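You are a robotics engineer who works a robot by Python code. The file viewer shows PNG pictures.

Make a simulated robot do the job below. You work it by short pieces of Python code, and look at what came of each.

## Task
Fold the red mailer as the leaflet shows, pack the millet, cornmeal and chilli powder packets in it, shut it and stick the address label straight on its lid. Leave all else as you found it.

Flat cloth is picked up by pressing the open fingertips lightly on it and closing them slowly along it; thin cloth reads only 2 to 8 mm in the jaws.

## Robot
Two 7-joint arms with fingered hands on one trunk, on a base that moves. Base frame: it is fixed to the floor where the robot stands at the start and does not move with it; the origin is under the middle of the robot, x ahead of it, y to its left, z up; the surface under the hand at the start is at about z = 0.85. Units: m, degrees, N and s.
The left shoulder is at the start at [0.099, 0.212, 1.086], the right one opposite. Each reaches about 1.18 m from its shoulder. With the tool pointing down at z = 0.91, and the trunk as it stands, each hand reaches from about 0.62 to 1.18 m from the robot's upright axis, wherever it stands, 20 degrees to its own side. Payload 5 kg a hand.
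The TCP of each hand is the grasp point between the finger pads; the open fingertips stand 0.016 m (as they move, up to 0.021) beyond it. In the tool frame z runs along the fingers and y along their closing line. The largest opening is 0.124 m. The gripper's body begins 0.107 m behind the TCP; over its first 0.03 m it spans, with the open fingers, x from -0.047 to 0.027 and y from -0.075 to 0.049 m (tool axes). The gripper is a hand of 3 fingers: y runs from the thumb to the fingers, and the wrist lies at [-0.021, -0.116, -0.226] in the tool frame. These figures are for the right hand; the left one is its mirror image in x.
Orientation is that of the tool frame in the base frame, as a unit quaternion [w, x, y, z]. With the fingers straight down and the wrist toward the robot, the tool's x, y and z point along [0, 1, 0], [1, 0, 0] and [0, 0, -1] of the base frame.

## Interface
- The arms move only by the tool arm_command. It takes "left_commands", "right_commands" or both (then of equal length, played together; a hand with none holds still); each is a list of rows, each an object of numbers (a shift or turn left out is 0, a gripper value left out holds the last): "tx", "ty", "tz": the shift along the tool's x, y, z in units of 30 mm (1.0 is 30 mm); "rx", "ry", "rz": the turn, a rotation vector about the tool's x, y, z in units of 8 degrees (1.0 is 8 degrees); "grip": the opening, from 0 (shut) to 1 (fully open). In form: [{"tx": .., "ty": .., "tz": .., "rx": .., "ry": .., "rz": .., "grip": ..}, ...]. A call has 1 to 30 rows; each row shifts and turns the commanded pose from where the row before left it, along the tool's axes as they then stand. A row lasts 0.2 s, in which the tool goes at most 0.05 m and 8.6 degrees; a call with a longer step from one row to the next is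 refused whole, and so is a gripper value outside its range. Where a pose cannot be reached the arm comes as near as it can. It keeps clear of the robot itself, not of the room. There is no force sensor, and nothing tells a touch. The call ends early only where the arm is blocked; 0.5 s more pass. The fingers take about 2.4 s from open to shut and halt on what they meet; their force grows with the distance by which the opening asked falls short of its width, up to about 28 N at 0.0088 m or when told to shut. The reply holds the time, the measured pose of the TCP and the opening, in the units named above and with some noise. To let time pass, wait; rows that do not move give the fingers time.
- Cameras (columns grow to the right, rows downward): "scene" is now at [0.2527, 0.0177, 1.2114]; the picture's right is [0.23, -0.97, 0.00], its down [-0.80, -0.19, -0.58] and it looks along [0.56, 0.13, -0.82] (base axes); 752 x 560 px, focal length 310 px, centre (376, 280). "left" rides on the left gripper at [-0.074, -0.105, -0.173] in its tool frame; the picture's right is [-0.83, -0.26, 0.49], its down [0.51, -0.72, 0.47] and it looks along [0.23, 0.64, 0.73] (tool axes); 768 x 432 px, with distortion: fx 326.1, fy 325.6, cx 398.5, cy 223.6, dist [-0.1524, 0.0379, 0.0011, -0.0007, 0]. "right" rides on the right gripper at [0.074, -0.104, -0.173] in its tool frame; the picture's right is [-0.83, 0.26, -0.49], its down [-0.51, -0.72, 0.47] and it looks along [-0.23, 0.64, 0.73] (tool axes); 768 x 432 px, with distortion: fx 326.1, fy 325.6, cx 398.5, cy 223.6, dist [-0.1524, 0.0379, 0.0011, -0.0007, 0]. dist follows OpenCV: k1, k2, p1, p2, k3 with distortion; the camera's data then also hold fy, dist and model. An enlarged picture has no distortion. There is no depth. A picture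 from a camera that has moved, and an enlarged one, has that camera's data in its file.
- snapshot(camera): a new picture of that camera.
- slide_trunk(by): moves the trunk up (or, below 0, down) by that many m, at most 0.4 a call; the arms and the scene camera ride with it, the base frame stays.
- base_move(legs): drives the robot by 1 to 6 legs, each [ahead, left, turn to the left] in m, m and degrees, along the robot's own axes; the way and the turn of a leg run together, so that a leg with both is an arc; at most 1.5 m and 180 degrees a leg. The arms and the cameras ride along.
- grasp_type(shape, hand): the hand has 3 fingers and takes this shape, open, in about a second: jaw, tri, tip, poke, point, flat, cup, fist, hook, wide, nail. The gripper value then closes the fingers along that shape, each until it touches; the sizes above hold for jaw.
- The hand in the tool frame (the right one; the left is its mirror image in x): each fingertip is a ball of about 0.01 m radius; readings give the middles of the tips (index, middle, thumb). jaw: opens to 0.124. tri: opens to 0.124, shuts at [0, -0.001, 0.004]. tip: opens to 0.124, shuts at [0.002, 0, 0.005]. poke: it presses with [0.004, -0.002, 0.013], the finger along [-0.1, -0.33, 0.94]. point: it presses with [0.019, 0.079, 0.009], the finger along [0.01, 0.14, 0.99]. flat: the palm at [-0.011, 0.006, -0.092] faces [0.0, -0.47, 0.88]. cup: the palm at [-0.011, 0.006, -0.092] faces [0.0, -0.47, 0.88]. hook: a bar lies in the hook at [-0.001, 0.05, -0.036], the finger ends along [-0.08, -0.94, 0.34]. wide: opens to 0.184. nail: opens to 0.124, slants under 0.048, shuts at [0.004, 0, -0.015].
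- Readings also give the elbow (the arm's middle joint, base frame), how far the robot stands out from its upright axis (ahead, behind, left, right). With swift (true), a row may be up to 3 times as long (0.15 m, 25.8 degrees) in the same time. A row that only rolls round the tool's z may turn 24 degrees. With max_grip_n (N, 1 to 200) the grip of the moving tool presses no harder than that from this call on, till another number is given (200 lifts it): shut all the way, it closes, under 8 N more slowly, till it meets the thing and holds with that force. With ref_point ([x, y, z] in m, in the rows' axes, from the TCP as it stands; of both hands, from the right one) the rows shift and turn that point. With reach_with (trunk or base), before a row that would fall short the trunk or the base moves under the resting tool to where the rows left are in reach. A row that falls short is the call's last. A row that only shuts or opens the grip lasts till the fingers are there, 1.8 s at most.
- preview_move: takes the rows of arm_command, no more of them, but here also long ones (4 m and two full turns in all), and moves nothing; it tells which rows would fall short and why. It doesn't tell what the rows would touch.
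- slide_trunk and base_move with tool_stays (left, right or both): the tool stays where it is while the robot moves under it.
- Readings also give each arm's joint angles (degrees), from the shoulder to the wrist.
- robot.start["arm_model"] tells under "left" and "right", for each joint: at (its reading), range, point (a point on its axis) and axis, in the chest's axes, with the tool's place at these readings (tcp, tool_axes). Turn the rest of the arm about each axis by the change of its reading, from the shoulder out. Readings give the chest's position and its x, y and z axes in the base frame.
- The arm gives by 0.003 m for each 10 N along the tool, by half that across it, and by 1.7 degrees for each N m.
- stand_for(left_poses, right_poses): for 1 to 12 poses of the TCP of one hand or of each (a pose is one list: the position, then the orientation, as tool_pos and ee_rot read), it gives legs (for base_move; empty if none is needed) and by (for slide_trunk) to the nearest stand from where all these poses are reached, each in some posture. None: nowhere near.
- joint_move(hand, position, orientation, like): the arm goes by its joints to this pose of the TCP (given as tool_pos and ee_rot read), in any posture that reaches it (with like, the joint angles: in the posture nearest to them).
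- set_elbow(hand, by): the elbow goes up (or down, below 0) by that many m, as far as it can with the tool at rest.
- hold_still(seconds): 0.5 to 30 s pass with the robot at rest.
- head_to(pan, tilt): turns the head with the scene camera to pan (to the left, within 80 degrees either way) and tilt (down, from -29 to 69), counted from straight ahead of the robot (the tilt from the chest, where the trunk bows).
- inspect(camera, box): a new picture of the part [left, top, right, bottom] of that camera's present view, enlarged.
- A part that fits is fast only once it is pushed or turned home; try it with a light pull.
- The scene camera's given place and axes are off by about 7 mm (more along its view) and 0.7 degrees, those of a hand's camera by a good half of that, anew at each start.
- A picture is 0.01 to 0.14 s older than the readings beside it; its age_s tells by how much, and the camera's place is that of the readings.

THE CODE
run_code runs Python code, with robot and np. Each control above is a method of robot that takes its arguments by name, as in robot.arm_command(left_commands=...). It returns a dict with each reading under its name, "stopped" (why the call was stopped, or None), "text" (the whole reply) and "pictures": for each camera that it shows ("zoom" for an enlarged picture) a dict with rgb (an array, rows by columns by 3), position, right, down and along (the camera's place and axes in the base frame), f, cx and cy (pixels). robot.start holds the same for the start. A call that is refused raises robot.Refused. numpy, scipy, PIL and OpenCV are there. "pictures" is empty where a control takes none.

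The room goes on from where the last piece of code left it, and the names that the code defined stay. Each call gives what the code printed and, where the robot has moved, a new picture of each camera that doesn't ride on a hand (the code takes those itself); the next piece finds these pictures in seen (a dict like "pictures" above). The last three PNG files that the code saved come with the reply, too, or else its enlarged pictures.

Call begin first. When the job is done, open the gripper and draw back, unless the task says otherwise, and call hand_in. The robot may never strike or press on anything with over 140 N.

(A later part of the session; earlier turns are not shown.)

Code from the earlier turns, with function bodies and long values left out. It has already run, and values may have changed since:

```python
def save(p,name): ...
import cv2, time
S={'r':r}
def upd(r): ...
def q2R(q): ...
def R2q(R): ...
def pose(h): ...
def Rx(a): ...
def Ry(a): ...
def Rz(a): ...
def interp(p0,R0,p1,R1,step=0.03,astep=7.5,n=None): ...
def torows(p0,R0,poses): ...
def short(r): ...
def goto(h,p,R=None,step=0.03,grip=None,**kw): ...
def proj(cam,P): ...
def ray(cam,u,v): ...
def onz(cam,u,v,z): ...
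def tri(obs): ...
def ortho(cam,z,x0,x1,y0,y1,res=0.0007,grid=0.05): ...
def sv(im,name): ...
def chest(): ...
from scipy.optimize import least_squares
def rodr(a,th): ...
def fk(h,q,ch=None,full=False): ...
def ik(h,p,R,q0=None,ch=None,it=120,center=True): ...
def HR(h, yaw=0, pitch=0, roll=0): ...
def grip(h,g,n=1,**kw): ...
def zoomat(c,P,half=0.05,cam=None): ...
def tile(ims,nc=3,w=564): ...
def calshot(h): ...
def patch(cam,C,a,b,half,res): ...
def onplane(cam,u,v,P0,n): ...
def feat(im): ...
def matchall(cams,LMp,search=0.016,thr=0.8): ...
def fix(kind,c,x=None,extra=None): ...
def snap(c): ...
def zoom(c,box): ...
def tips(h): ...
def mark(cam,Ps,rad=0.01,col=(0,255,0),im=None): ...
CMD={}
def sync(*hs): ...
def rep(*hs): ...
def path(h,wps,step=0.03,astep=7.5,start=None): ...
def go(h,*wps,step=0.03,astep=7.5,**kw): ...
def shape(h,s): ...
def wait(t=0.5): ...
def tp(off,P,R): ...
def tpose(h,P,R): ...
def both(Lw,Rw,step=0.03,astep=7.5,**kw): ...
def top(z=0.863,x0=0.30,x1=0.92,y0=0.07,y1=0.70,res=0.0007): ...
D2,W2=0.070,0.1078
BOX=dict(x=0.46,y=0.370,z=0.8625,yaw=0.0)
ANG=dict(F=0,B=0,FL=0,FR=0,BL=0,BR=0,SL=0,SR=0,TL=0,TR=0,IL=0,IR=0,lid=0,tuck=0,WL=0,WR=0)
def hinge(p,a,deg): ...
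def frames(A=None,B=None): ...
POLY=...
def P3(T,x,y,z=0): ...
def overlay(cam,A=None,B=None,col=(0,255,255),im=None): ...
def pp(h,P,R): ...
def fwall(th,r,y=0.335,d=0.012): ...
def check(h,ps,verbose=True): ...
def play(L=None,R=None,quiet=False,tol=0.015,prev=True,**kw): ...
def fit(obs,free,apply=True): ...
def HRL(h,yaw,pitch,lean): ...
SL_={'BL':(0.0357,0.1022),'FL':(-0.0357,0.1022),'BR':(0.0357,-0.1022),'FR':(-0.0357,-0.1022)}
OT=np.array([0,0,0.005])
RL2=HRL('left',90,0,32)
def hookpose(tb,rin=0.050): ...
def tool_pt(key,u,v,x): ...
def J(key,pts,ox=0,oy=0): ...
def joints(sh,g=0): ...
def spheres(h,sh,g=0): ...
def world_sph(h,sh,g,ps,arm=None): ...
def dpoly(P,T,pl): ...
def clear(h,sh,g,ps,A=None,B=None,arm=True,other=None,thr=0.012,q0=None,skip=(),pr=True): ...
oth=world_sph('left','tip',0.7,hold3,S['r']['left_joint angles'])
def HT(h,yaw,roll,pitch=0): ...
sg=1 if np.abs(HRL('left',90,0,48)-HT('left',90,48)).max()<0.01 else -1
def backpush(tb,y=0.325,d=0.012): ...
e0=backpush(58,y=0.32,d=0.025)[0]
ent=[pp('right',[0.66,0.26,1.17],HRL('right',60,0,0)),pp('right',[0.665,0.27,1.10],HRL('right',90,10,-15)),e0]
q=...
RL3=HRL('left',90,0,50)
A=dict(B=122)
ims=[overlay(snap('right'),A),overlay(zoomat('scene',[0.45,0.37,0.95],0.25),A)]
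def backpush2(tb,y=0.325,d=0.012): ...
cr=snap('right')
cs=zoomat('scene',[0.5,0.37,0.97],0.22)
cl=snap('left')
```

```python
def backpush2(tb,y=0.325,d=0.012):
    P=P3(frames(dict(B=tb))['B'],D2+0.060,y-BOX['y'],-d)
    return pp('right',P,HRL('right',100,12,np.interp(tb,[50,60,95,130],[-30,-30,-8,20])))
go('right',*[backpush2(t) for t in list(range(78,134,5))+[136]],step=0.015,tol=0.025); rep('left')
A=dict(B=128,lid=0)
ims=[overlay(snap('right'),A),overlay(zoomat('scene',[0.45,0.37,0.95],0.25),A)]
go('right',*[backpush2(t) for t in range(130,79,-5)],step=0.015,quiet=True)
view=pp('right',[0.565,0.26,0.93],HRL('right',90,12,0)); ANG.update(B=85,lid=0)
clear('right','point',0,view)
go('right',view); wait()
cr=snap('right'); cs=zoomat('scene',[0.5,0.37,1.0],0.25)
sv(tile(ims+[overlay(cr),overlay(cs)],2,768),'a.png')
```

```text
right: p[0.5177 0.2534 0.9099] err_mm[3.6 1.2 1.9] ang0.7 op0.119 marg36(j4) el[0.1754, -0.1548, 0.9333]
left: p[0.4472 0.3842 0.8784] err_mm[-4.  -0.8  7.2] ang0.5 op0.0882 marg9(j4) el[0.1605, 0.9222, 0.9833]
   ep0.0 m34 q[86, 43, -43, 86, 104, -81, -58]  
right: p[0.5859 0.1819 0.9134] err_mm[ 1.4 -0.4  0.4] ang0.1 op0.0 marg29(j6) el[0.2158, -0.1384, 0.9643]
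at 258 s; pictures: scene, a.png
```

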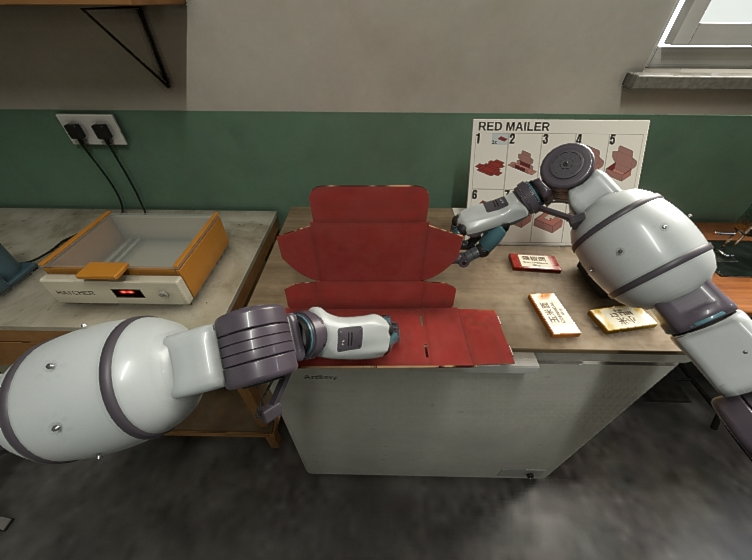

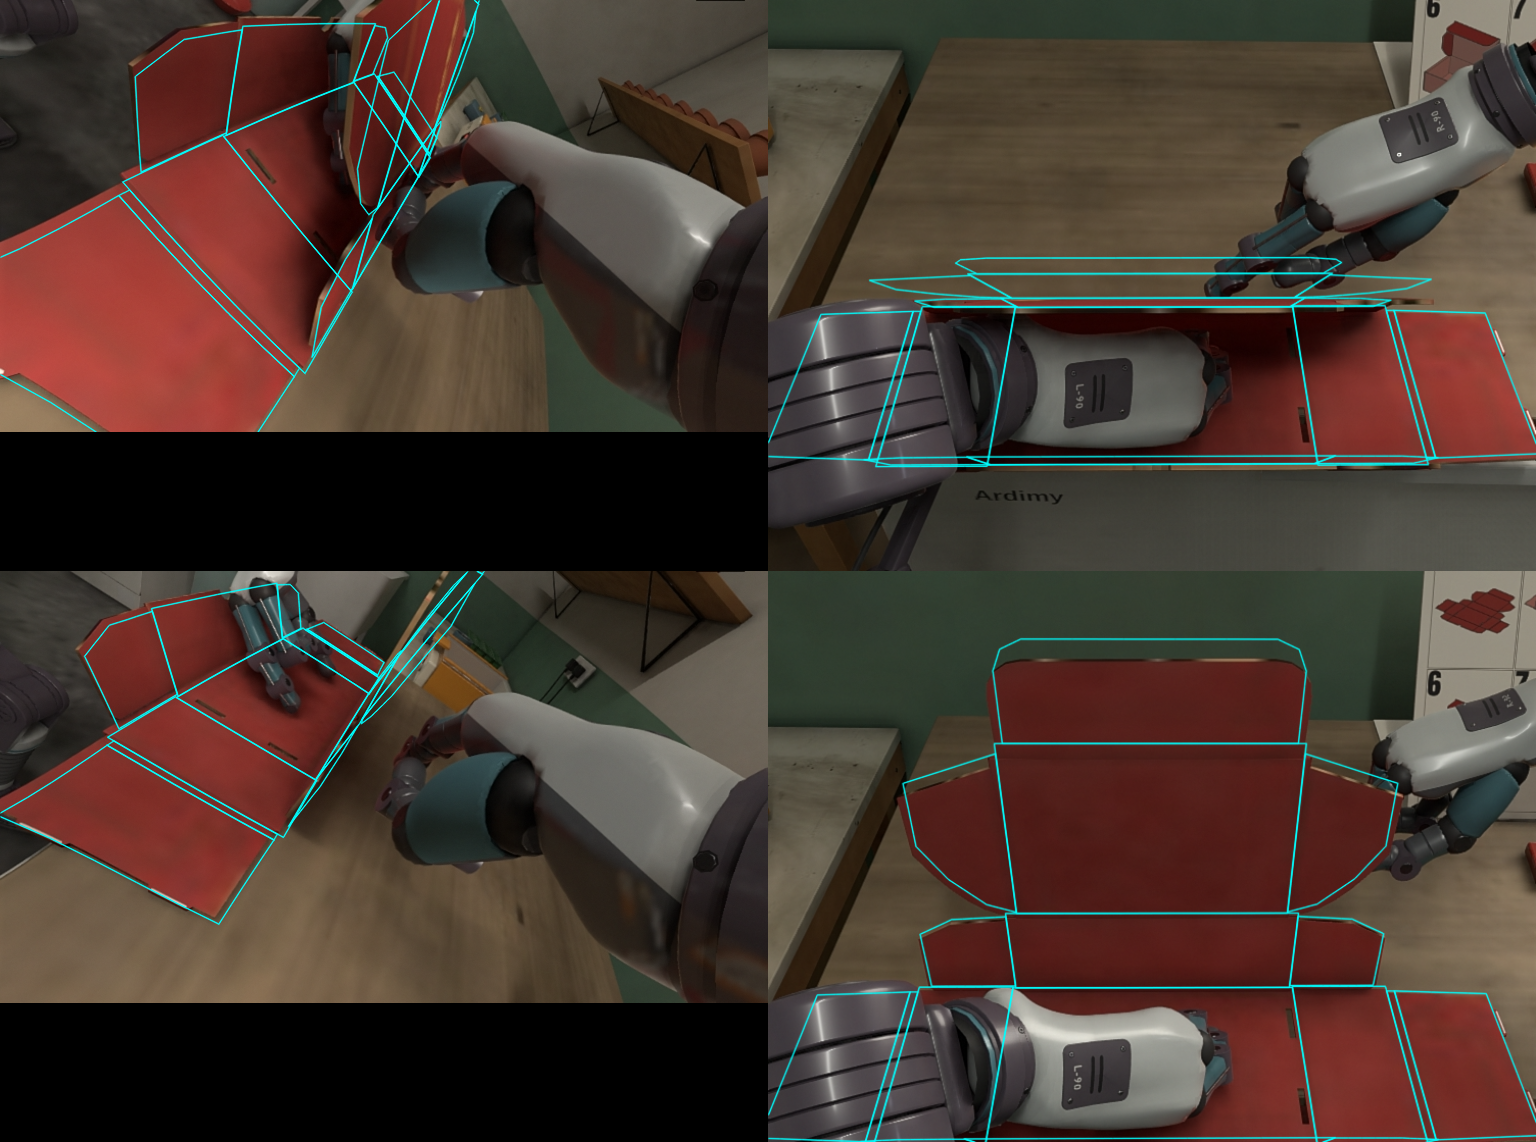

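```python
from scipy.ndimage import map_coordinates
HST={'left':('tip',0.7),'right':('point',0)}
def shape(h,s):
    HST[h]=(s,1.0 if s in('jaw','tip','nail') else 0); return upd(robot.grasp_type(shape=s,hand=h))
def grip(h,g,n=1,**kw):
    HST[h]=(HST[h][0],g); return upd(robot.arm_command(**{h+'_commands':[dict(grip=g)]*n},**kw))
def hand_now(h): return world_sph(h,*HST[h],pose(h),S['r'][h+'_joint angles'])
EDG=[]
for k,pl in POLY.items():
    for i in range(len(pl)):
        a,b=np.array(pl[i]),np.array(pl[(i+1)%len(pl)]); L=np.linalg.norm(b-a)
        if L<0.012 or k[0]=='T': continue
        for t in np.linspace(0,1,int(L/0.009)+2)[1:-1]: EDG.append((k,a+(b-a)*t,(b-a)/L))
for (sx,sy) in SL_.values():
    for t in(-0.009,-0.003,0.003,0.009):
        for e in(-0.0022,0.0022): EDG.append(('base',np.array([sx+t,sy+e]),np.array([1.,0])))
    for e in(-0.014,0.014):
        for _ in range(3): EDG.append(('base',np.array([sx+e,sy]),np.array([0,1.])))
EK=[e[0] for e in EDG];EP=np.array([[*e[1],-0.0005,1] for e in EDG]);ED=np.array([[*e[2],0,0] for e in EDG])
EI={k:np.array([i for i,kk in enumerate(EK) if kk==k]) for k in set(EK)}
def epts(F):
    P=np.zeros((len(EK),3));Dd=P.copy()
    for k,ii in EI.items(): P[ii]=(EP[ii]@F[k].T)[:,:3];Dd[ii]=(ED[ii]@F[k].T)[:,:3]
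    return P,Dd
def visible(cam,P,F,hands):
    C=cam['position'];d=P-C;L=np.linalg.norm(d,axis=1);u=d/L[:,None];ok=(u@cam['along'])>0.55
    for k,pl in POLY.items():
        T=F[k];n=T[:3,2];den=u@n;t=((T[:3,3]-C)@n)/np.where(np.abs(den)<1e-6,1e-6,den)
        Q=((C+u*t[:,None])-T[:3,3])@T[:3,:3];V=np.array(pl);e=np.roll(V,-1,0)-V
        rel=Q[:,None,:2]-V[None];cr=(e[None,:,0]*rel[...,1]-e[None,:,1]*rel[...,0])/np.linalg.norm(e,axis=1)
        ins=(cr>0.0008).all(1)|(cr<-0.0008).all(1)
        ok&=~(ins&(t>0)&(t<L-0.004)&(np.array(EK)!=k))
    for n_,Q,r in hands:
        m=np.linalg.norm(Q-C,axis=1)>r+0.012;Q=Q[m];r=r[m]
        t=(Q-C)@u.T;dist=np.sqrt(np.maximum(0,((Q-C)**2).sum(1)[:,None]-t*t))
        ok&=~((dist<r[:,None]+0.005)&(t>0)&(t<L[None])).any(0)
    uv=proj(cam,P);H,W=cam['rgb'].shape[:2]
    return ok&(uv[:,0]>4)&(uv[:,0]<W-4)&(uv[:,1]>4)&(uv[:,1]<H-4)
def autofit(cams,free,rng=(0.008,0.005,0.003,0.002),apply=True):
    hands=[hand_now(h) for h in('left','right')]
    sc=np.array([0.001 if k in('x','y','z') else 1. for k in free]); x=np.array([BOX[k] if k in BOX else ANG[k] for k in free],float)/sc; x0=x.copy()
    FF=lambda x:frames({k:v for k,v in zip(free,x*sc) if k in ANG},{k:v for k,v in zip(free,x*sc) if k in BOX})
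    IM=[cv2.GaussianBlur(np.log(c['rgb'].astype(np.float32)+20),(0,0),1.0) for c in cams]
    for rg in rng:
        F=FF(x);P,Dd=epts(F);M=[]
        for c,im in zip(cams,IM):
            ii=np.where(visible(c,P,F,c.get('hands',hands)))[0]
            if not len(ii): continue
            uv=proj(c,P[ii]);t=proj(c,P[ii]+Dd[ii]*0.001)-uv;t/=np.linalg.norm(t,axis=1)[:,None]+1e-9;nn=np.stack([-t[:,1],t[:,0]],1)
            pxm=c['f']/((P[ii]-c['position'])@c['along']);s=np.linspace(-1,1,41);off=s[None]*rg*pxm[:,None]
            def smp(o):
                q=uv[:,None]+nn[:,None]*o[...,None]
                return np.stack([map_coordinates(im[...,ch],[q[...,1],q[...,0]],order=1,mode='nearest') for ch in range(3)],-1)
            A_,B_=smp(off+1.2),smp(off-1.2);g=A_-B_;red=np.maximum(A_[...,0]-A_[...,1],B_[...,0]-B_[...,1])
            G=(np.abs(g[...,0]-g[...,1])*2+np.abs(g.mean(-1)))*(red>0.25)*np.exp(-s**2*0.8)
            j=G.argmax(1);w=G.max(1);m=(w>0.07)&(j>0)&(j<40)
            M.append((c,ii[m],(uv+nn*off[np.arange(len(j)),j][:,None])[m],nn[m],(np.minimum(w,0.3)/0.3/pxm*1000)[m]))
        def res(x):
            P,_=epts(FF(x));return np.concatenate([((proj(c,P[ii])-q)*nn).sum(1)*w for c,ii,q,nn,w in M]+[(x-x0)*0.05])
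        so=least_squares(res,x,loss='cauchy',f_scale=max(0.7,rg*150),max_nfev=15,diff_step=None,x_scale=1.0);x=so.x
    sd=np.sqrt(np.diag(np.linalg.inv(so.jac.T@so.jac+1e-9*np.eye(len(x)))))
    print(' '.join(f"{k}={v:.4f}" if k in('x','y','z') else f"{k}={v:.1f}(±{s_:.1f})" for k,v,s_ in zip(free,x*sc,sd)),'n',len(so.fun),'med',np.round(np.median(np.abs(so.fun)),2))
    if apply:
        for k,v in zip(free,x*sc): (BOX if k in BOX else ANG)[k]=float(v)
ANG.update(B=88,lid=2,F=59)
autofit([cr,cs],['x','y','yaw','F','B','lid','tuck'])
sv(tile([overlay(cr),overlay(cs)],2,768),'a.png')
```

```text
x=0.4376 y=0.3702 yaw=0.6(±0.1) F=57.7(±1.2) B=86.8(±0.2) lid=3.8(±0.4) tuck=3.2(±1.0) n 618 med 0.26
at 258 s; pictures: a.png
```

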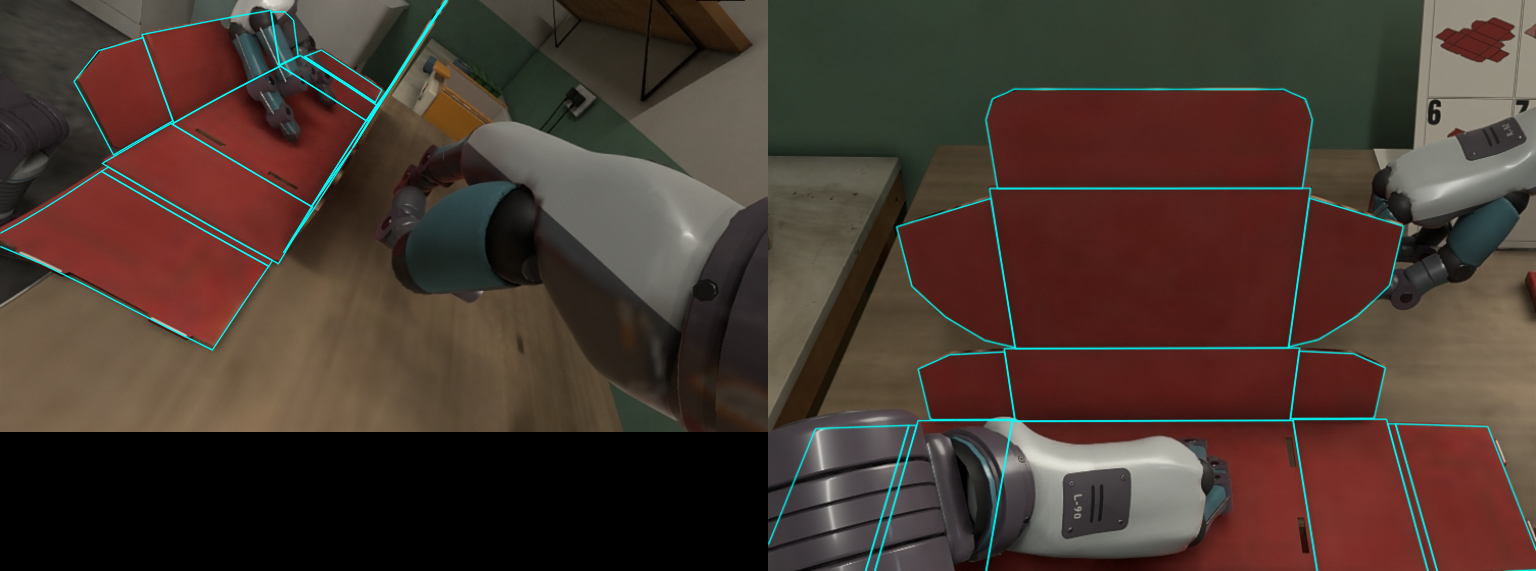

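```python
go('right',backpush2(82),*[backpush2(t) for t in list(range(87,134,5))+[136.5]],step=0.015,tol=0.025)
go('right',*[backpush2(t) for t in range(130,84,-5)],view,step=0.015,quiet=True); wait()
cr=snap('right'); cs=zoomat('scene',[0.5,0.37,1.0],0.25)
autofit([cr,cs],['x','y','yaw','F','B','lid','tuck'])
sv(tile([overlay(cr),overlay(cs)],2,768),'a.png')
```

```text
right: p[0.5124 0.2528 0.9099] err_mm[3.  0.5 2.2] ang0.9 op0.1189 marg35(j4) el[0.1718, -0.1574, 0.9359]
x=0.4381 y=0.3706 yaw=1.0(±0.0) F=61.9(±0.8) B=88.9(±0.2) lid=2.0(±0.5) tuck=7.9(±5.1) n 541 med 0.31
at 266 s; pictures: scene, a.png
```

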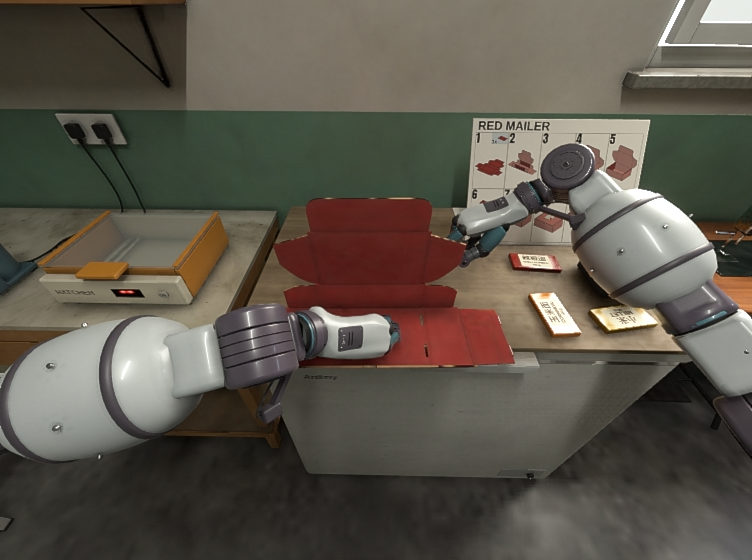

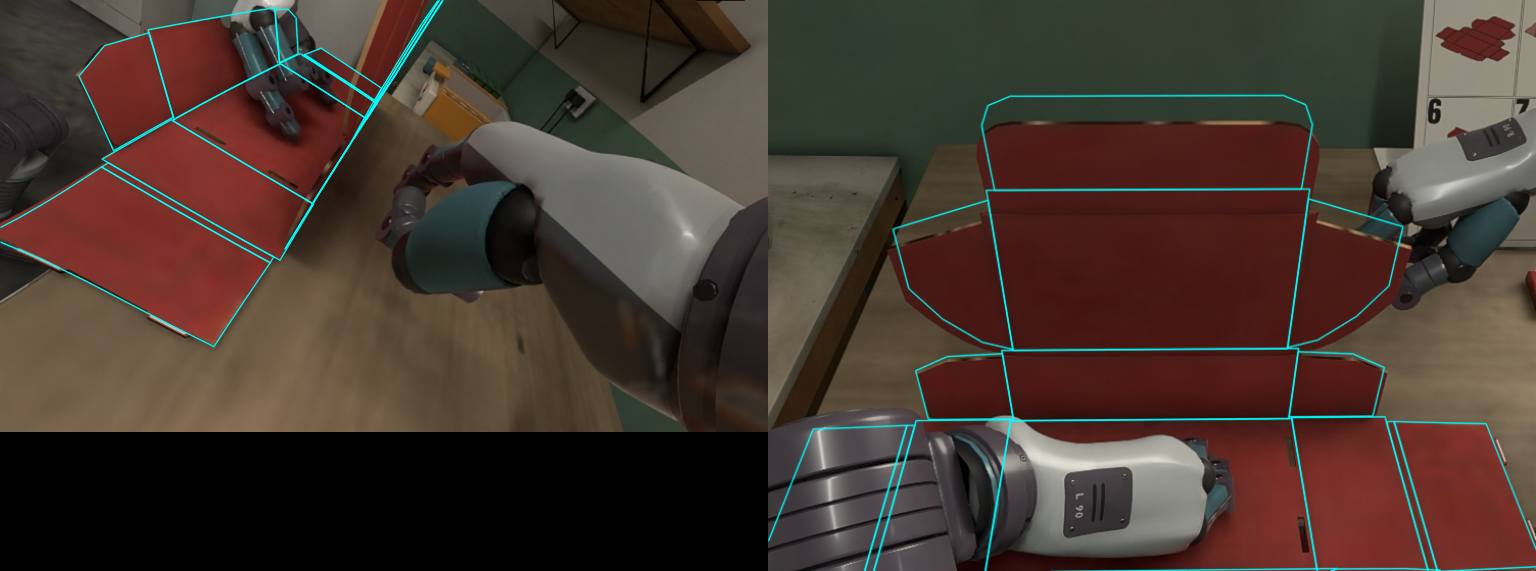

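```python
ANG.update(B=94,lid=4,tuck=2)
autofit([cr,cs],['x','y','yaw','F','B','lid','tuck'])
sv(tile([overlay(cr),overlay(cs)],2,768),'a.png')
```

```text
x=0.4385 y=0.3704 yaw=0.6(±0.0) F=62.4(±0.9) B=90.2(±0.2) lid=10.9(±0.3) tuck=-0.7(±0.8) n 706 med 0.31
at 266 s; pictures: a.png
```

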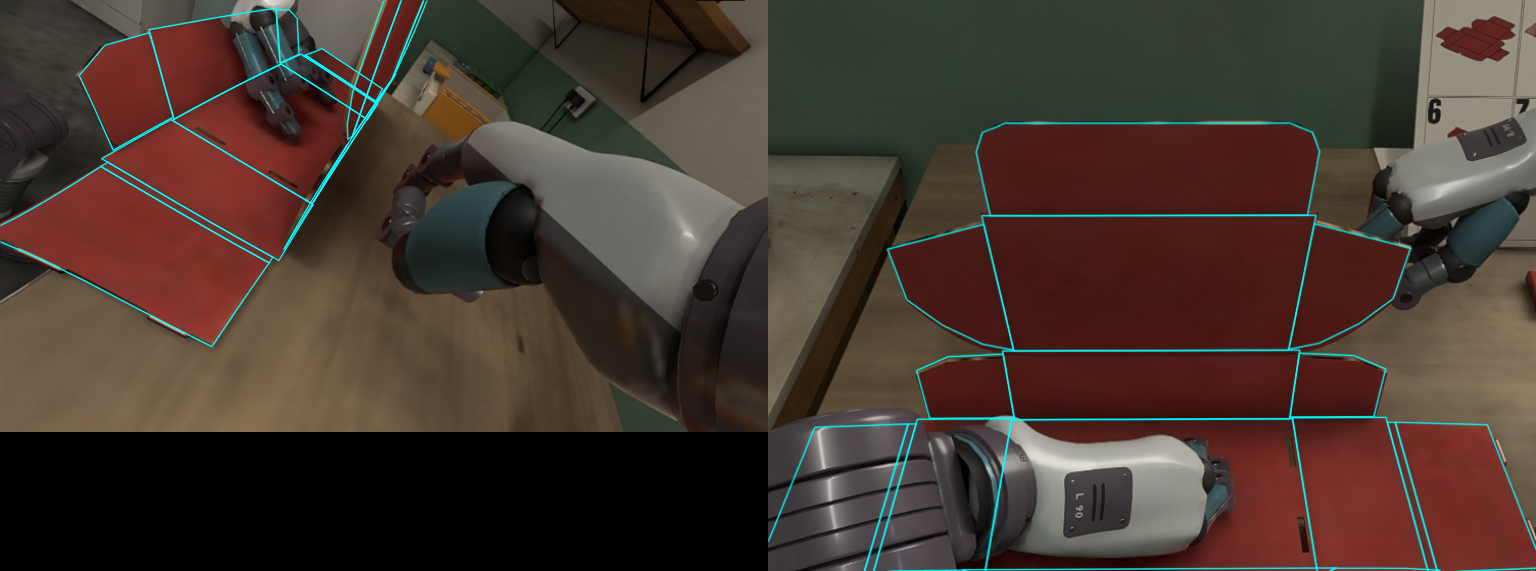

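```python
def selfcam(h,ps,q):
    n,P,r=world_sph(h,'point',0,ps,q); n=np.array(n); a=n=='cam'; b=n=='arm'
    return (np.linalg.norm(P[a][:,None]-P[b][None],axis=-1)-r[a][:,None]-r[b][None]).min()
q=[88.1, 26.2, -42.3, 66.5, 108.5, -102.0, -55.6]; print(selfcam('right',fk('right',q),q), selfcam('right',pose('right'),S['r']['right_joint angles']))
RL4=HRL('left',90,0,16); hold4=tp(OT,[0.462,0.39,0.8765],RL4)
clear('left','tip',0.7,hold4,dict(F=132),skip=('base','table'))
oth=world_sph('left','tip',0.7,hold4,ik('left',*hold4)['q'])
def frontpush(t,y=-0.03,d=0.012):
    return pp('right',P3(frames(dict(F=t))['F'],-D2-0.058,y,-d),HR('right',58,np.interp(t,[55,110],[35,20])))
q=None
for t in(52,70,90,110,133):
    print(t,end=''); _,s=clear('right','point',0,frontpush(t),dict(F=max(t,62)),other=oth,q0=q); q=s['q']
ent=[pp('right',[0.57,0.14,0.98],HRL('right',80,12,0)),pp('right',[0.42,0.14,1.0],HR('right',62,20)),pp('right',[0.315,0.25,0.96],HR('right',60,30)),frontpush(55,d=0.02)]
q=None
for w in path('right',ent,step=0.05,astep=15): _,s=clear('right','point',0,w,q0=q,other=oth,thr=0.02); q=s['q']
```

```text
-0.04968753832387813 -0.032856997264327836
   ep0.0 m25 q[95, 47, -69, 119, 77, -60, -28]  tuck/wrist:11
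52   ep0.0 m3 q[25, 57, -18, 141, 65, -29, -15]  F/m1:5 FR/m1:5 F/i2:8 F/idip:8 F/itip:8 F/m2:8 FR/m2:10
70   ep0.0 m3 q[30, 56, -18, 141, 64, -38, -10]  F/m1:-3 F/m2:-3 F/itip:-2 F/i2:-0 F/idip:-0 FR/m1:1 FR/m2:2
90   ep0.0 m4 q[39, 55, -20, 140, 64, -48, -5]  F/itip:-1 F/m1:-1 F/m2:-0 F/idip:2 FR/m1:3 FR/m2:4 F/i2:4
110   ep0.0 m6 q[47, 54, -24, 138, 65, -56, -2]  F/itip:-1 F/idip:5 F/m1:5 F/m2:6 F/i2:9 FR/m1:9 FR/m2:10
133   ep0.0 m9 q[49, 53, -26, 135, 66, -55, -4]  F/itip:-0 F/idip:8 F/m1:11 F/m2:11
   ep0.0 m34 q[85, 46, -41, 87, 105, -81, -57]  
   ep0.0 m36 q[87, 51, -44, 88, 109, -79, -56]  
   ep0.0 m37 q[89, 56, -45, 88, 112, -78, -56]  
   ep0.0 m45 q[83, 62, -43, 97, 114, -70, -52]  
   ep0.0 m38 q[77, 70, -41, 106, 115, -62, -48]  
   ep0.0 m29 q[70, 78, -38, 115, 118, -52, -45]  
   ep0.0 m21 q[64, 87, -37, 123, 123, -40, -46]  
   ep0.0 m16 q[61, 90, -39, 128, 124, -32, -47]  
   ep0.0 m11 q[59, 92, -41, 133, 124, -24, -48]  
   ep0.0 m7 q[57, 92, -44, 137, 122, -17, -48]  
   ep0.0 m2 q[54, 92, -46, 142, 114, -10, -44]  
   ep0.0 m2 q[52, 86, -47, 142, 81, -9, -15]  F/itip:13
   ep0.0 m2 q[46, 79, -43, 142, 57, -12, 4]  F/itip:6 FR/m1:7 FR/m2:8 F/idip:9 F/i2:13 F/m1:14 F/m2:15
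   ep0.0 m3 q[41, 71, -40, 141, 46, -15, 9]  F/m1:10 FR/m1:11 F/i2:13 F/idip:13 F/itip:13 F/m2:14 FR/m2:15
at 266 s; pictures: none, as the robot has not moved
```

```python
go('left',tp(OT,[0.455,0.385,0.886],RL3),tp(OT,[0.458,0.39,0.886],RL4),quiet=True)
go('right',ent[0],quiet=True)
r=upd(robot.base_move(legs=[[-0.06,0,0]],tool_stays='both')); print(r['stopped'],r['robot x, y, heading']); wait(); rep(); sync()
go('left',tp(OT,[0.462,0.39,0.884],RL4),tp(OT,[0.462,0.39,0.869],RL4),step=0.006)
def frontpush(t,y=-0.03,d=0.012):
    return pp('right',P3(frames(dict(F=t))['F'],-D2-0.058,y,-d),HR('right',48,np.interp(t,[55,110],[35,20])))
ent=[pp('right',[0.42,0.14,1.0],HR('right',62,20)),pp('right',[0.31,0.25,0.955],HR('right',55,32)),frontpush(52,d=0.02)]
q=None
for w in path('right',ent,step=0.06,astep=15): _,s=clear('right','point',0,w,q0=q,other=hand_now('left'),thr=0.015); q=s['q']
```

```text
None [-0.2411, 0.3618, -0.0]
left: p[0.4547 0.3899 0.8918] err_mm[-1.9 -0.1  1. ] ang0.3 op0.0896 marg33(j4) el[0.1803, 0.8765, 1.0394]
right: p[0.5758 0.0594 0.9638] err_mm[ 0.1 -0.7  0.8] ang0.2 op0.0 marg26(j6) el[0.1546, -0.1682, 1.008]
left: p[0.4577 0.3904 0.8809] err_mm[-2.9  0.4  7.1] ang0.2 op0.0893 marg34(j4) el[0.1791, 0.8742, 1.0318]
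   ep0.0 m37 q[80, 53, -32, 90, 105, -78, -50]  
   ep0.0 m41 q[71, 62, -28, 103, 107, -67, -43]  
   ep0.0 m29 q[59, 72, -22, 115, 110, -54, -38]  
   ep0.0 m21 q[49, 77, -20, 123, 109, -41, -36]  
   ep0.0 m13 q[40, 81, -20, 131, 105, -26, -32]  
   ep0.0 m6 q[36, 83, -25, 138, 87, -14, -17]  
   ep0.0 m4 q[33, 69, -23, 140, 56, -23, 5]  F/itip:9
   ep0.0 m4 q[30, 55, -24, 140, 41, -31, 9]
at 274 s; pictures: scene
```

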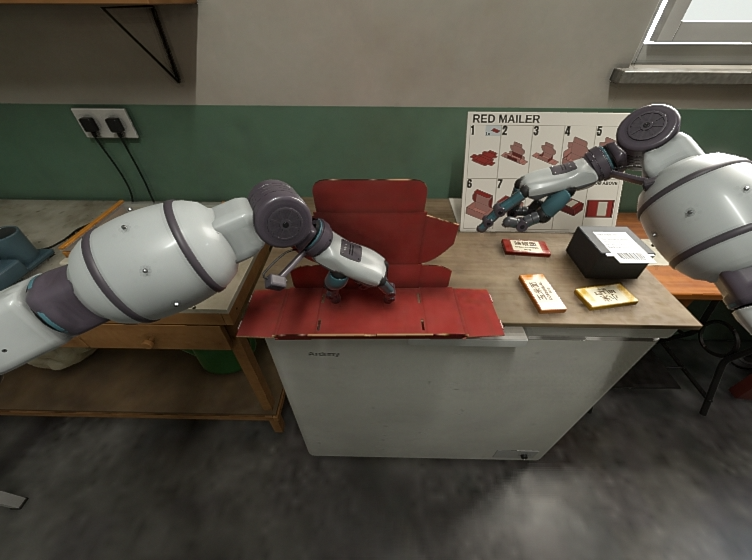

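```python
def look(free,cams=('scene','left','right'),half=0.22,at=None,name='a.png',raw=False,**kw):
    global CS
    at=at if at is not None else [BOX['x'],BOX['y'],0.94]
    CS=[zoomat('scene',at,half) if c=='scene' else snap(c) for c in cams]
    if free: autofit(CS,free,**kw)
    sv(tile([overlay(c) for c in CS]+([CS[0]['rgb']] if len(CS)%2 or raw else []),2,768),name)
ent[1]=pp('right',[0.305,0.25,0.955],HR('right',55,34))
go('right',*ent)
go('right',*[frontpush(t) for t in range(55,131,5)],step=0.015,tol=0.025)
ANG['F']=128; look(['x','y','yaw','F'],name='b.png')
go('right',*[frontpush(t) for t in range(125,69,-5)],step=0.015,quiet=True); wait()
ANG['F']=88; look(['x','y','yaw','F','B','lid'])
```

```text
right: p[0.2888 0.2766 0.8511] err_mm[ 0.3 -1.2  1.2] ang0.3 op0.0 marg4(j4) el[-0.156, -0.1917, 0.8434]
right: p[0.3606 0.2735 0.8881] err_mm[-1.   2.   1.1] ang0.6 op0.1192 marg11(j4) el[-0.0118, -0.1738, 0.8598]
x=0.4383 y=0.3698 yaw=0.6(±0.1) F=127.8(±0.6) n 552 med 0.17
x=0.4391 y=0.3699 yaw=0.8(±0.1) F=84.2(±0.2) B=94.9(±0.3) lid=4.2(±0.5) n 730 med 0.23
at 286 s; pictures: scene, b.png, a.png
```

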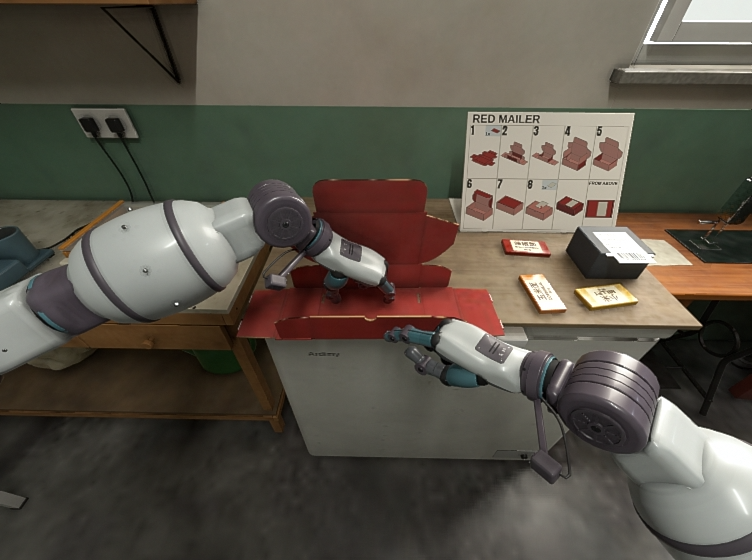

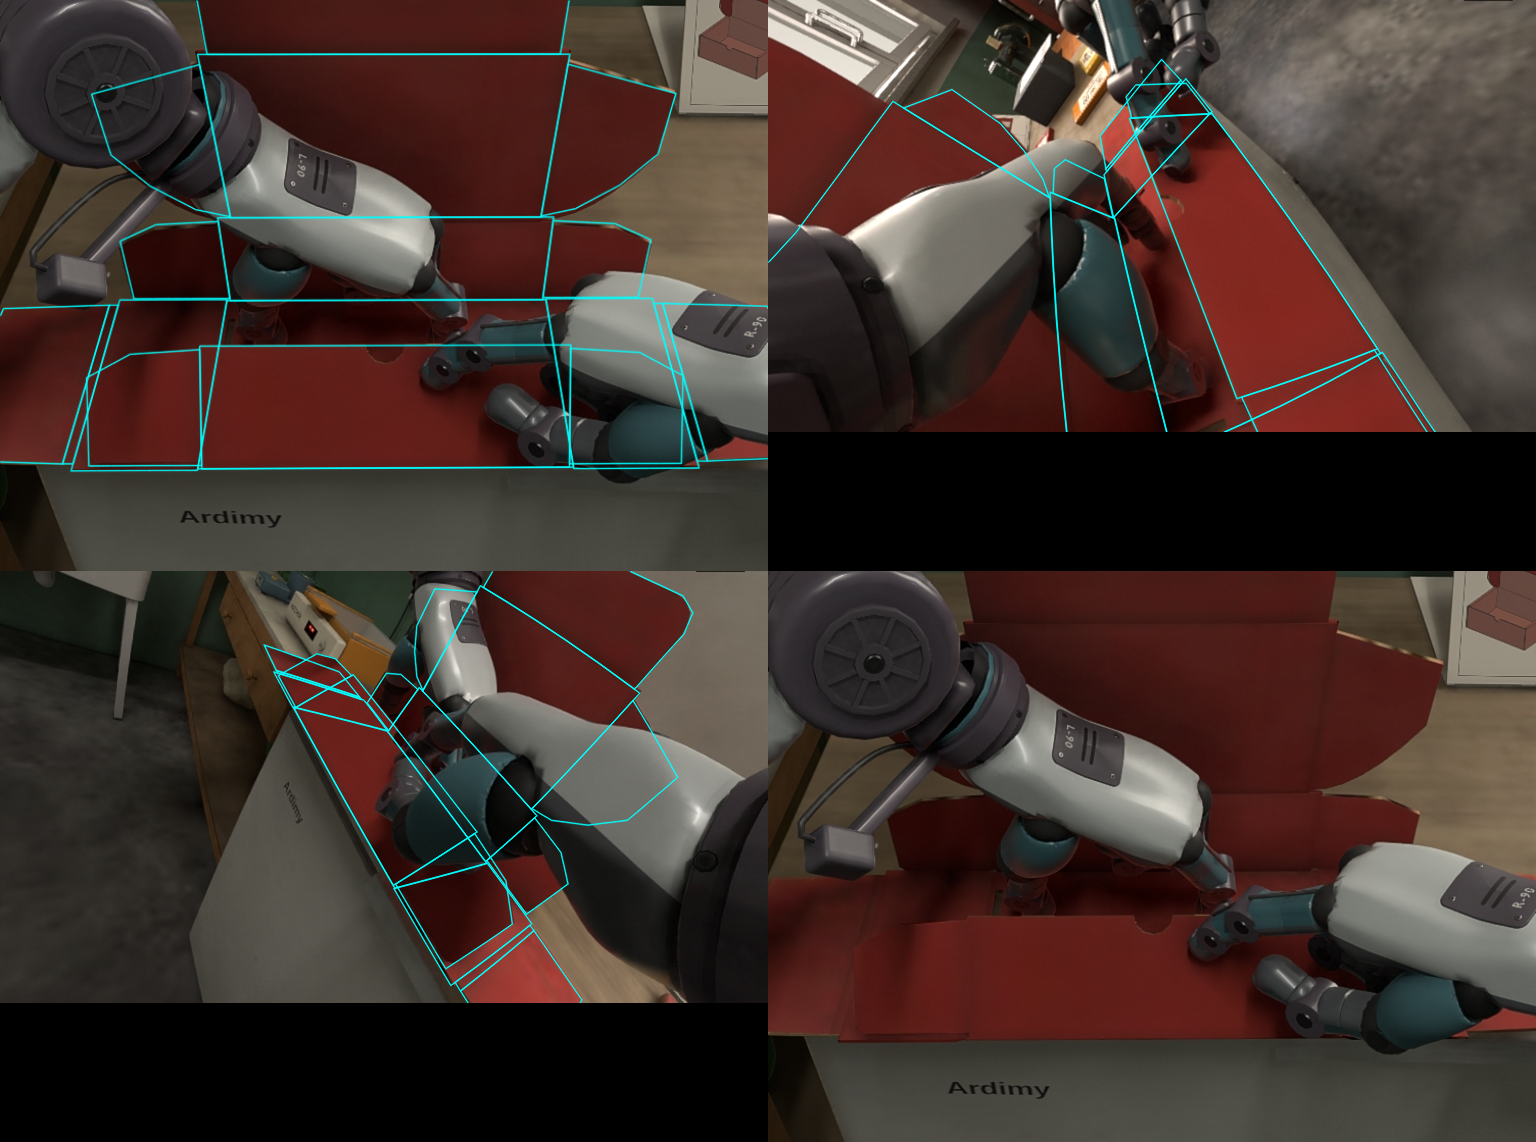

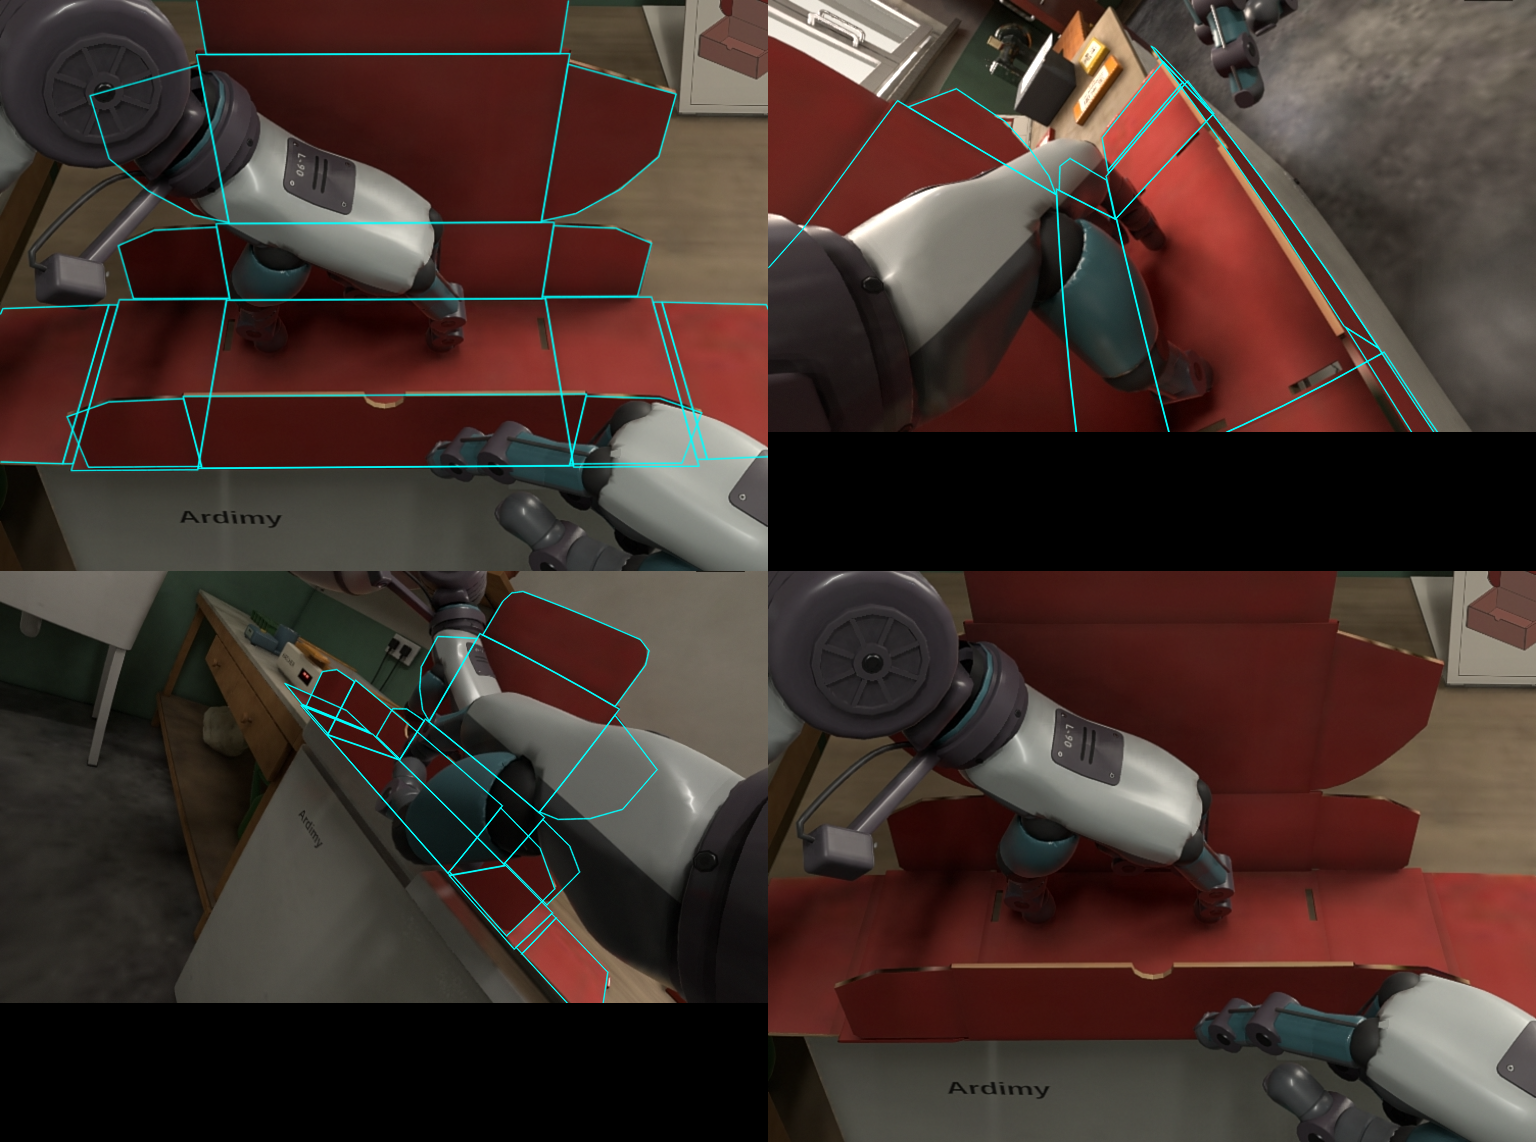

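```python
go('right',*[frontpush(t) for t in list(range(80,131,5))+[134]],step=0.015,tol=0.025,quiet=True)
go('right',*[frontpush(t) for t in range(129,73,-5)],step=0.015,quiet=True); wait()
ANG['F']=90; look(['x','y','yaw','F','B','lid'])
def earpose(h,ear,t,yaw,pitch,lean=0,hh=0.035,r=0.05,d=0.012,A=None):
    s=1 if ear[1]=='L' else -1; sx=-1 if ear[0]=='F' else 1
    P=P3(frames({**(A or {}),ear:t})[ear],sx*(D2+hh),s*(0.1055+r),-d)
    return pp(h,P,HRL(h,yaw,pitch,lean))
def search(fn,grid,h,sh,g,A,other,contact,q0=None,top=4):
    import itertools; out=[]
    for prm in itertools.product(*grid):
        ps=fn(*prm); res,_=clear(h,sh,g,ps,A,arm=False,other=other,thr=0.02,pr=False)
        out.append((min([v for k,v in res.items() if not contact(k)]+[0.02]),prm,ps))
    out.sort(key=lambda o:-o[0]); n=0
    for c,prm,ps in out[:25]:
        res,s=clear(h,sh,g,ps,A,other=other,thr=0.02,pr=False,q0=q0)
        bad=sorted([(round(v*1000),k) for k,v in res.items() if not contact(k)])[:3]
        if s['ep']<0.001 and s['marg']>5 and (not bad or bad[0][0]>c*1000-3):
            print('   ',prm,'m',s['marg'],'cam',round(selfcam(h,ps,s['q']),3),bad); n+=1
            if n>=top: break
hold5=tp(OT,[0.45,0.41,0.8765],RL4); oth=world_sph('left','tip',0.7,hold5,ik('left',*hold5)['q'])
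for ear in('FR','BR'):
  for t in(0,45,90,132):
    print(ear,t)
    search(lambda y,p,l,hh:earpose('right',ear,t,y,p,l,hh),[(30,45,60,75,90,105),(0,15,30),(-15,0,15),(0.04,)],'right','point',0,{ear:t},oth,lambda k:k[0]==ear and k[1] in('itip','idip','i2'))
```

```text
x=0.4401 y=0.3697 yaw=0.8(±0.1) F=91.2(±0.3) B=95.6(±0.3) lid=3.7(±0.6) n 694 med 0.33
FR 0
    (45, 0, 0, 0.04) m 10.0 cam 0.038 []
    (45, 15, -15, 0.04) m 14.0 cam 0.04 []
    (45, 15, 0, 0.04) m 8.0 cam 0.043 []
    (45, 15, 15, 0.04) m 6.0 cam 0.049 []
FR 45
    (30, 0, 0, 0.04) m 9.0 cam 0.037 []
    (30, 15, -15, 0.04) m 10.0 cam 0.04 []
    (30, 30, -15, 0.04) m 7.0 cam 0.043 []
    (30, 30, 0, 0.04) m 6.0 cam 0.049 []
FR 90
    (45, 0, -15, 0.04) m 26.0 cam 0.031 []
    (45, 15, -15, 0.04) m 21.0 cam 0.033 []
    (45, 15, 0, 0.04) m 15.0 cam 0.045 []
    (45, 30, -15, 0.04) m 18.0 cam 0.044 []
FR 132
    (75, 15, -15, 0.04) m 39.0 cam 0.018 []
    (75, 30, -15, 0.04) m 38.0 cam 0.017 []
    (90, 15, 0, 0.04) m 40.0 cam -0.011 []
    (90, 30, 0, 0.04) m 44.0 cam -0.019 []
BR 0
    (75, 0, -15, 0.04) m 27.0 cam -0.008 []
    (75, 30, -15, 0.04) m 41.0 cam -0.009 []
    (90, 0, -15, 0.04) m 22.0 cam -0.042 []
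    (90, 0, 0, 0.04) m 29.0 cam -0.032 []
BR 45
    (45, 0, 0, 0.04) m 27.0 cam 0.032 []
    (45, 15, -15, 0.04) m 30.0 cam 0.03 []
    (45, 15, 0, 0.04) m 24.0 cam 0.037 []
    (45, 30, -15, 0.04) m 27.0 cam 0.041 []
BR 90
    (45, 0, 0, 0.04) m 23.0 cam 0.035 []
    (45, 15, -15, 0.04) m 26.0 cam 0.036 []
    (60, 0, 15, 0.04) m 23.0 cam 0.036 []
    (60, 15, -15, 0.04) m 36.0 cam 0.033 []
BR 132
    (60, 15, 0, 0.04) m 29.0 cam 0.031 []
    (60, 30, -15, 0.04) m 33.0 cam 0.034 []
    (75, 15, 15, 0.04) m 33.0 cam 0.021 []
    (60, 0, 15, 0.04) m 22.0 cam 0.033 [(19, ('FR', 't1'))]
at 292 s; pictures: scene, a.png
```

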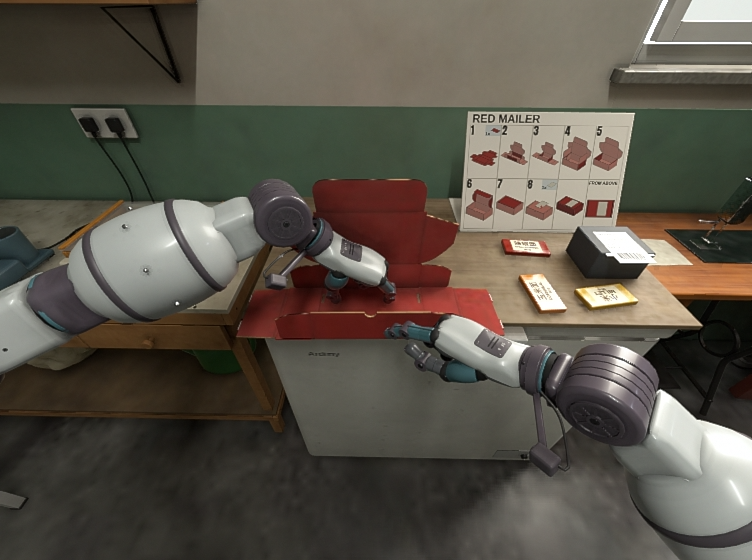

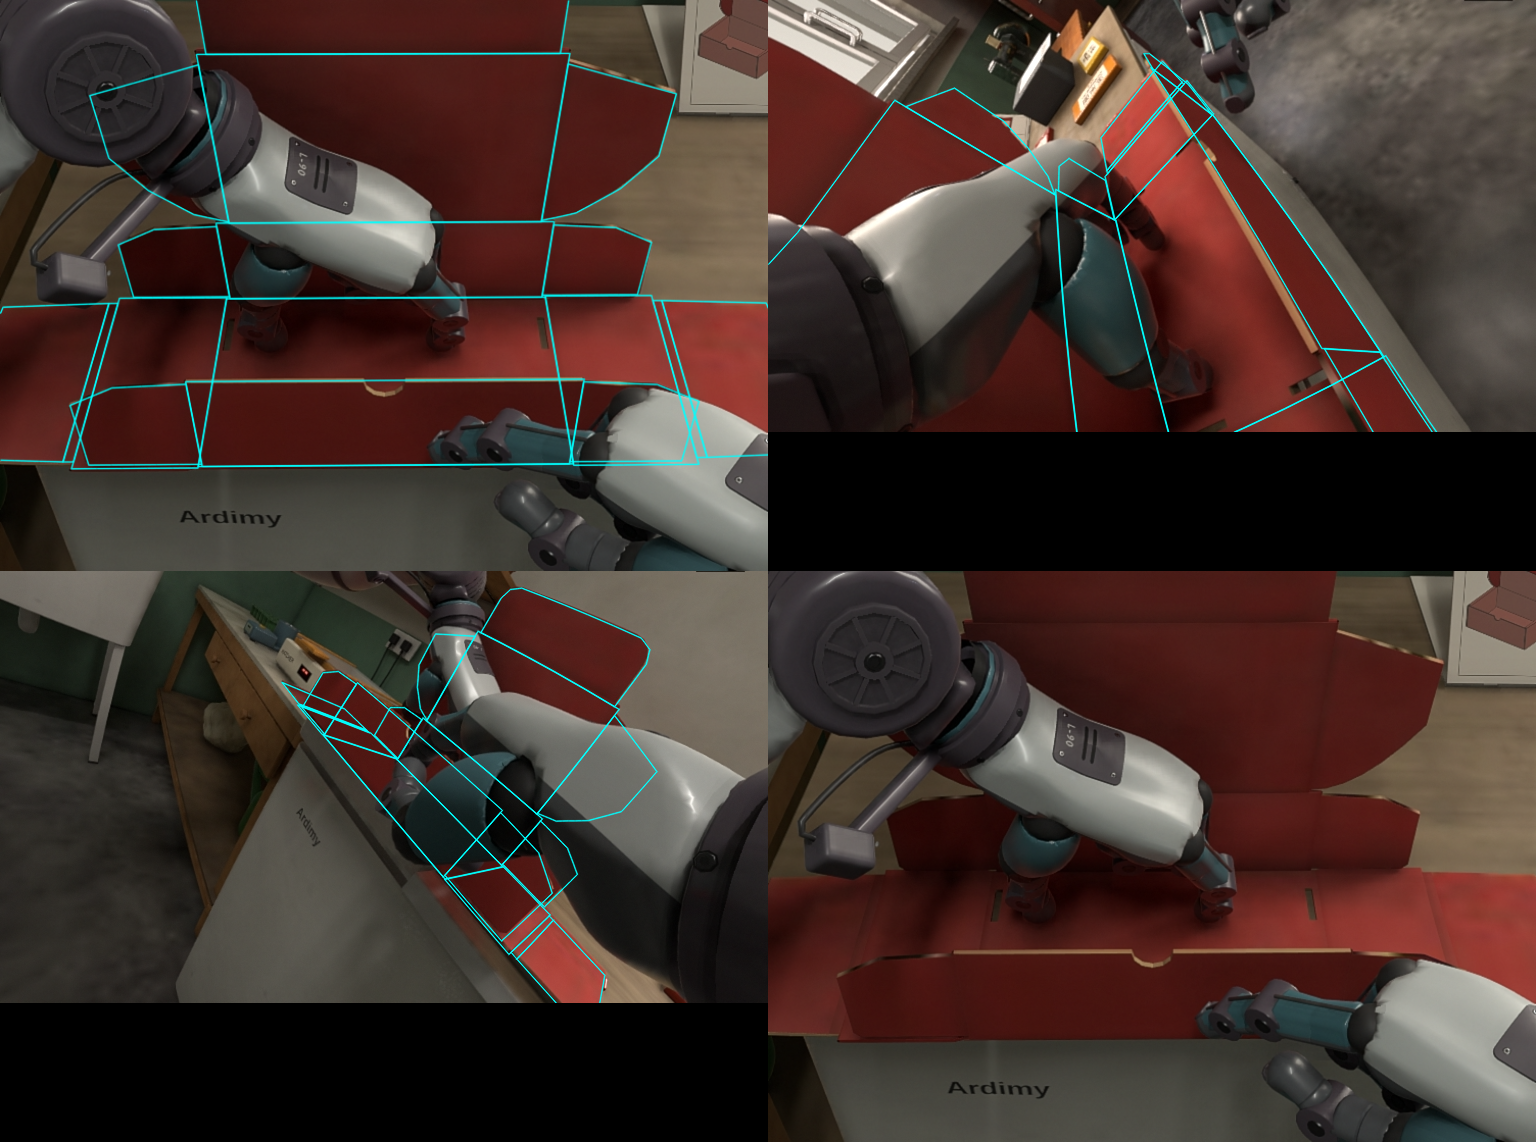

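```python
def trace(h,wps,As=None,step=0.05,astep=15,thr=0.008,skip=(),start=None):
    q=None; o='left' if h=='right' else 'right'; oth=hand_now(o); st=start or CMD[h]; worst={}; mm=99; me=0; mc=1
    for i,w in enumerate(wps):
        for ps in path(h,[w],step,astep,start=st):
            res,s=clear(h,*HST[h],ps,As[i] if As else None,q0=q,other=oth,thr=thr,skip=skip,pr=False); q=s['q']
            mm=min(mm,s['marg']); me=max(me,s['ep']); mc=min(mc,selfcam(h,ps,q))
            for k,v in res.items():
                if v<worst.get(k,(1,))[0]: worst[k]=(v,i)
        st=(np.array(w[0],float),w[1])
    print(f'trace {h}: marg{mm} ep{me} cam{mc:.3f}',' '.join(f'{a}/{b}:{v*1000:.0f}@{i}' for (a,b),(v,i) in sorted(worst.items(),key=lambda x:x[1][0])[:14]))
    return worst
go('left',tp(OT,[0.462,0.39,0.884],RL4),tp(OT,[0.452,0.41,0.884],RL4),tp(OT,[0.452,0.41,0.870],RL4),step=0.008)
ANG.update(F=92,B=94,lid=5)
def fe(h,t,d=0.012):
    ear='F'+('R' if h=='right' else 'L')
    return earpose(h,ear,t,np.interp(t,[0,45,90,132],[45,50,65,88]),15,np.interp(t,[0,45],[-8,0]),hh=0.035,d=d)
ts=list(range(0,121,8))+[124]
e=[(CMD['right'][0]+[-0.005,-0.05,0.0],CMD['right'][1]),fe('right',0,0.03)]
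trace('right',e+[fe('right',t) for t in ts],[{}]*2+[dict(FR=t) for t in ts])
```

```text
left: p[0.4499 0.4116 0.8808] err_mm[-0.7  1.6  6. ] ang0.1 op0.0863 marg32(j4) el[0.1689, 0.8891, 1.0329]
trace right: marg5.0 ep0 cam0.005 FR/itip:-2@3 FR/idip:1@2 FR/i2:2@2
at 294 s; pictures: scene
```

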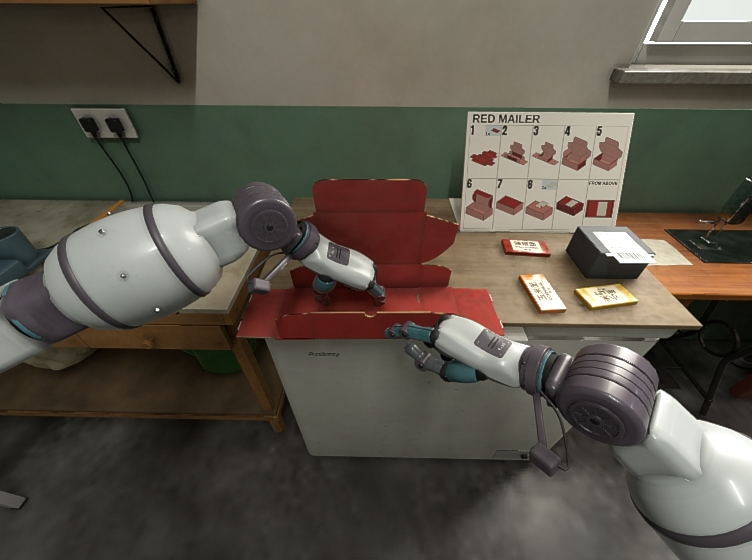

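```python
go('right',*e,quiet=True)
go('right',*[fe('right',t) for t in ts],step=0.012)
ANG['FR']=122; look(['x','y','yaw','F','FR'],name='b.png')
go('right',*[fe('right',t) for t in range(116,59,-8)],step=0.012,quiet=True); wait()
ANG['FR']=82; look(['x','y','yaw','F','FR'])
```

```text
right: p[0.4319 0.2049 0.8755] err_mm[0.3 1.3 0.8] ang0.3 op0.119 marg38(j6) el[0.0741, -0.1746, 0.9144]
x=0.4382 y=0.3703 yaw=0.8(±0.0) F=92.1(±0.1) FR=121.8(±0.7) n 808 med 0.21
x=0.4387 y=0.3701 yaw=0.8(±0.0) F=89.1(±0.2) FR=81.0(±0.5) n 837 med 0.22
at 302 s; pictures: scene, b.png, a.png
```

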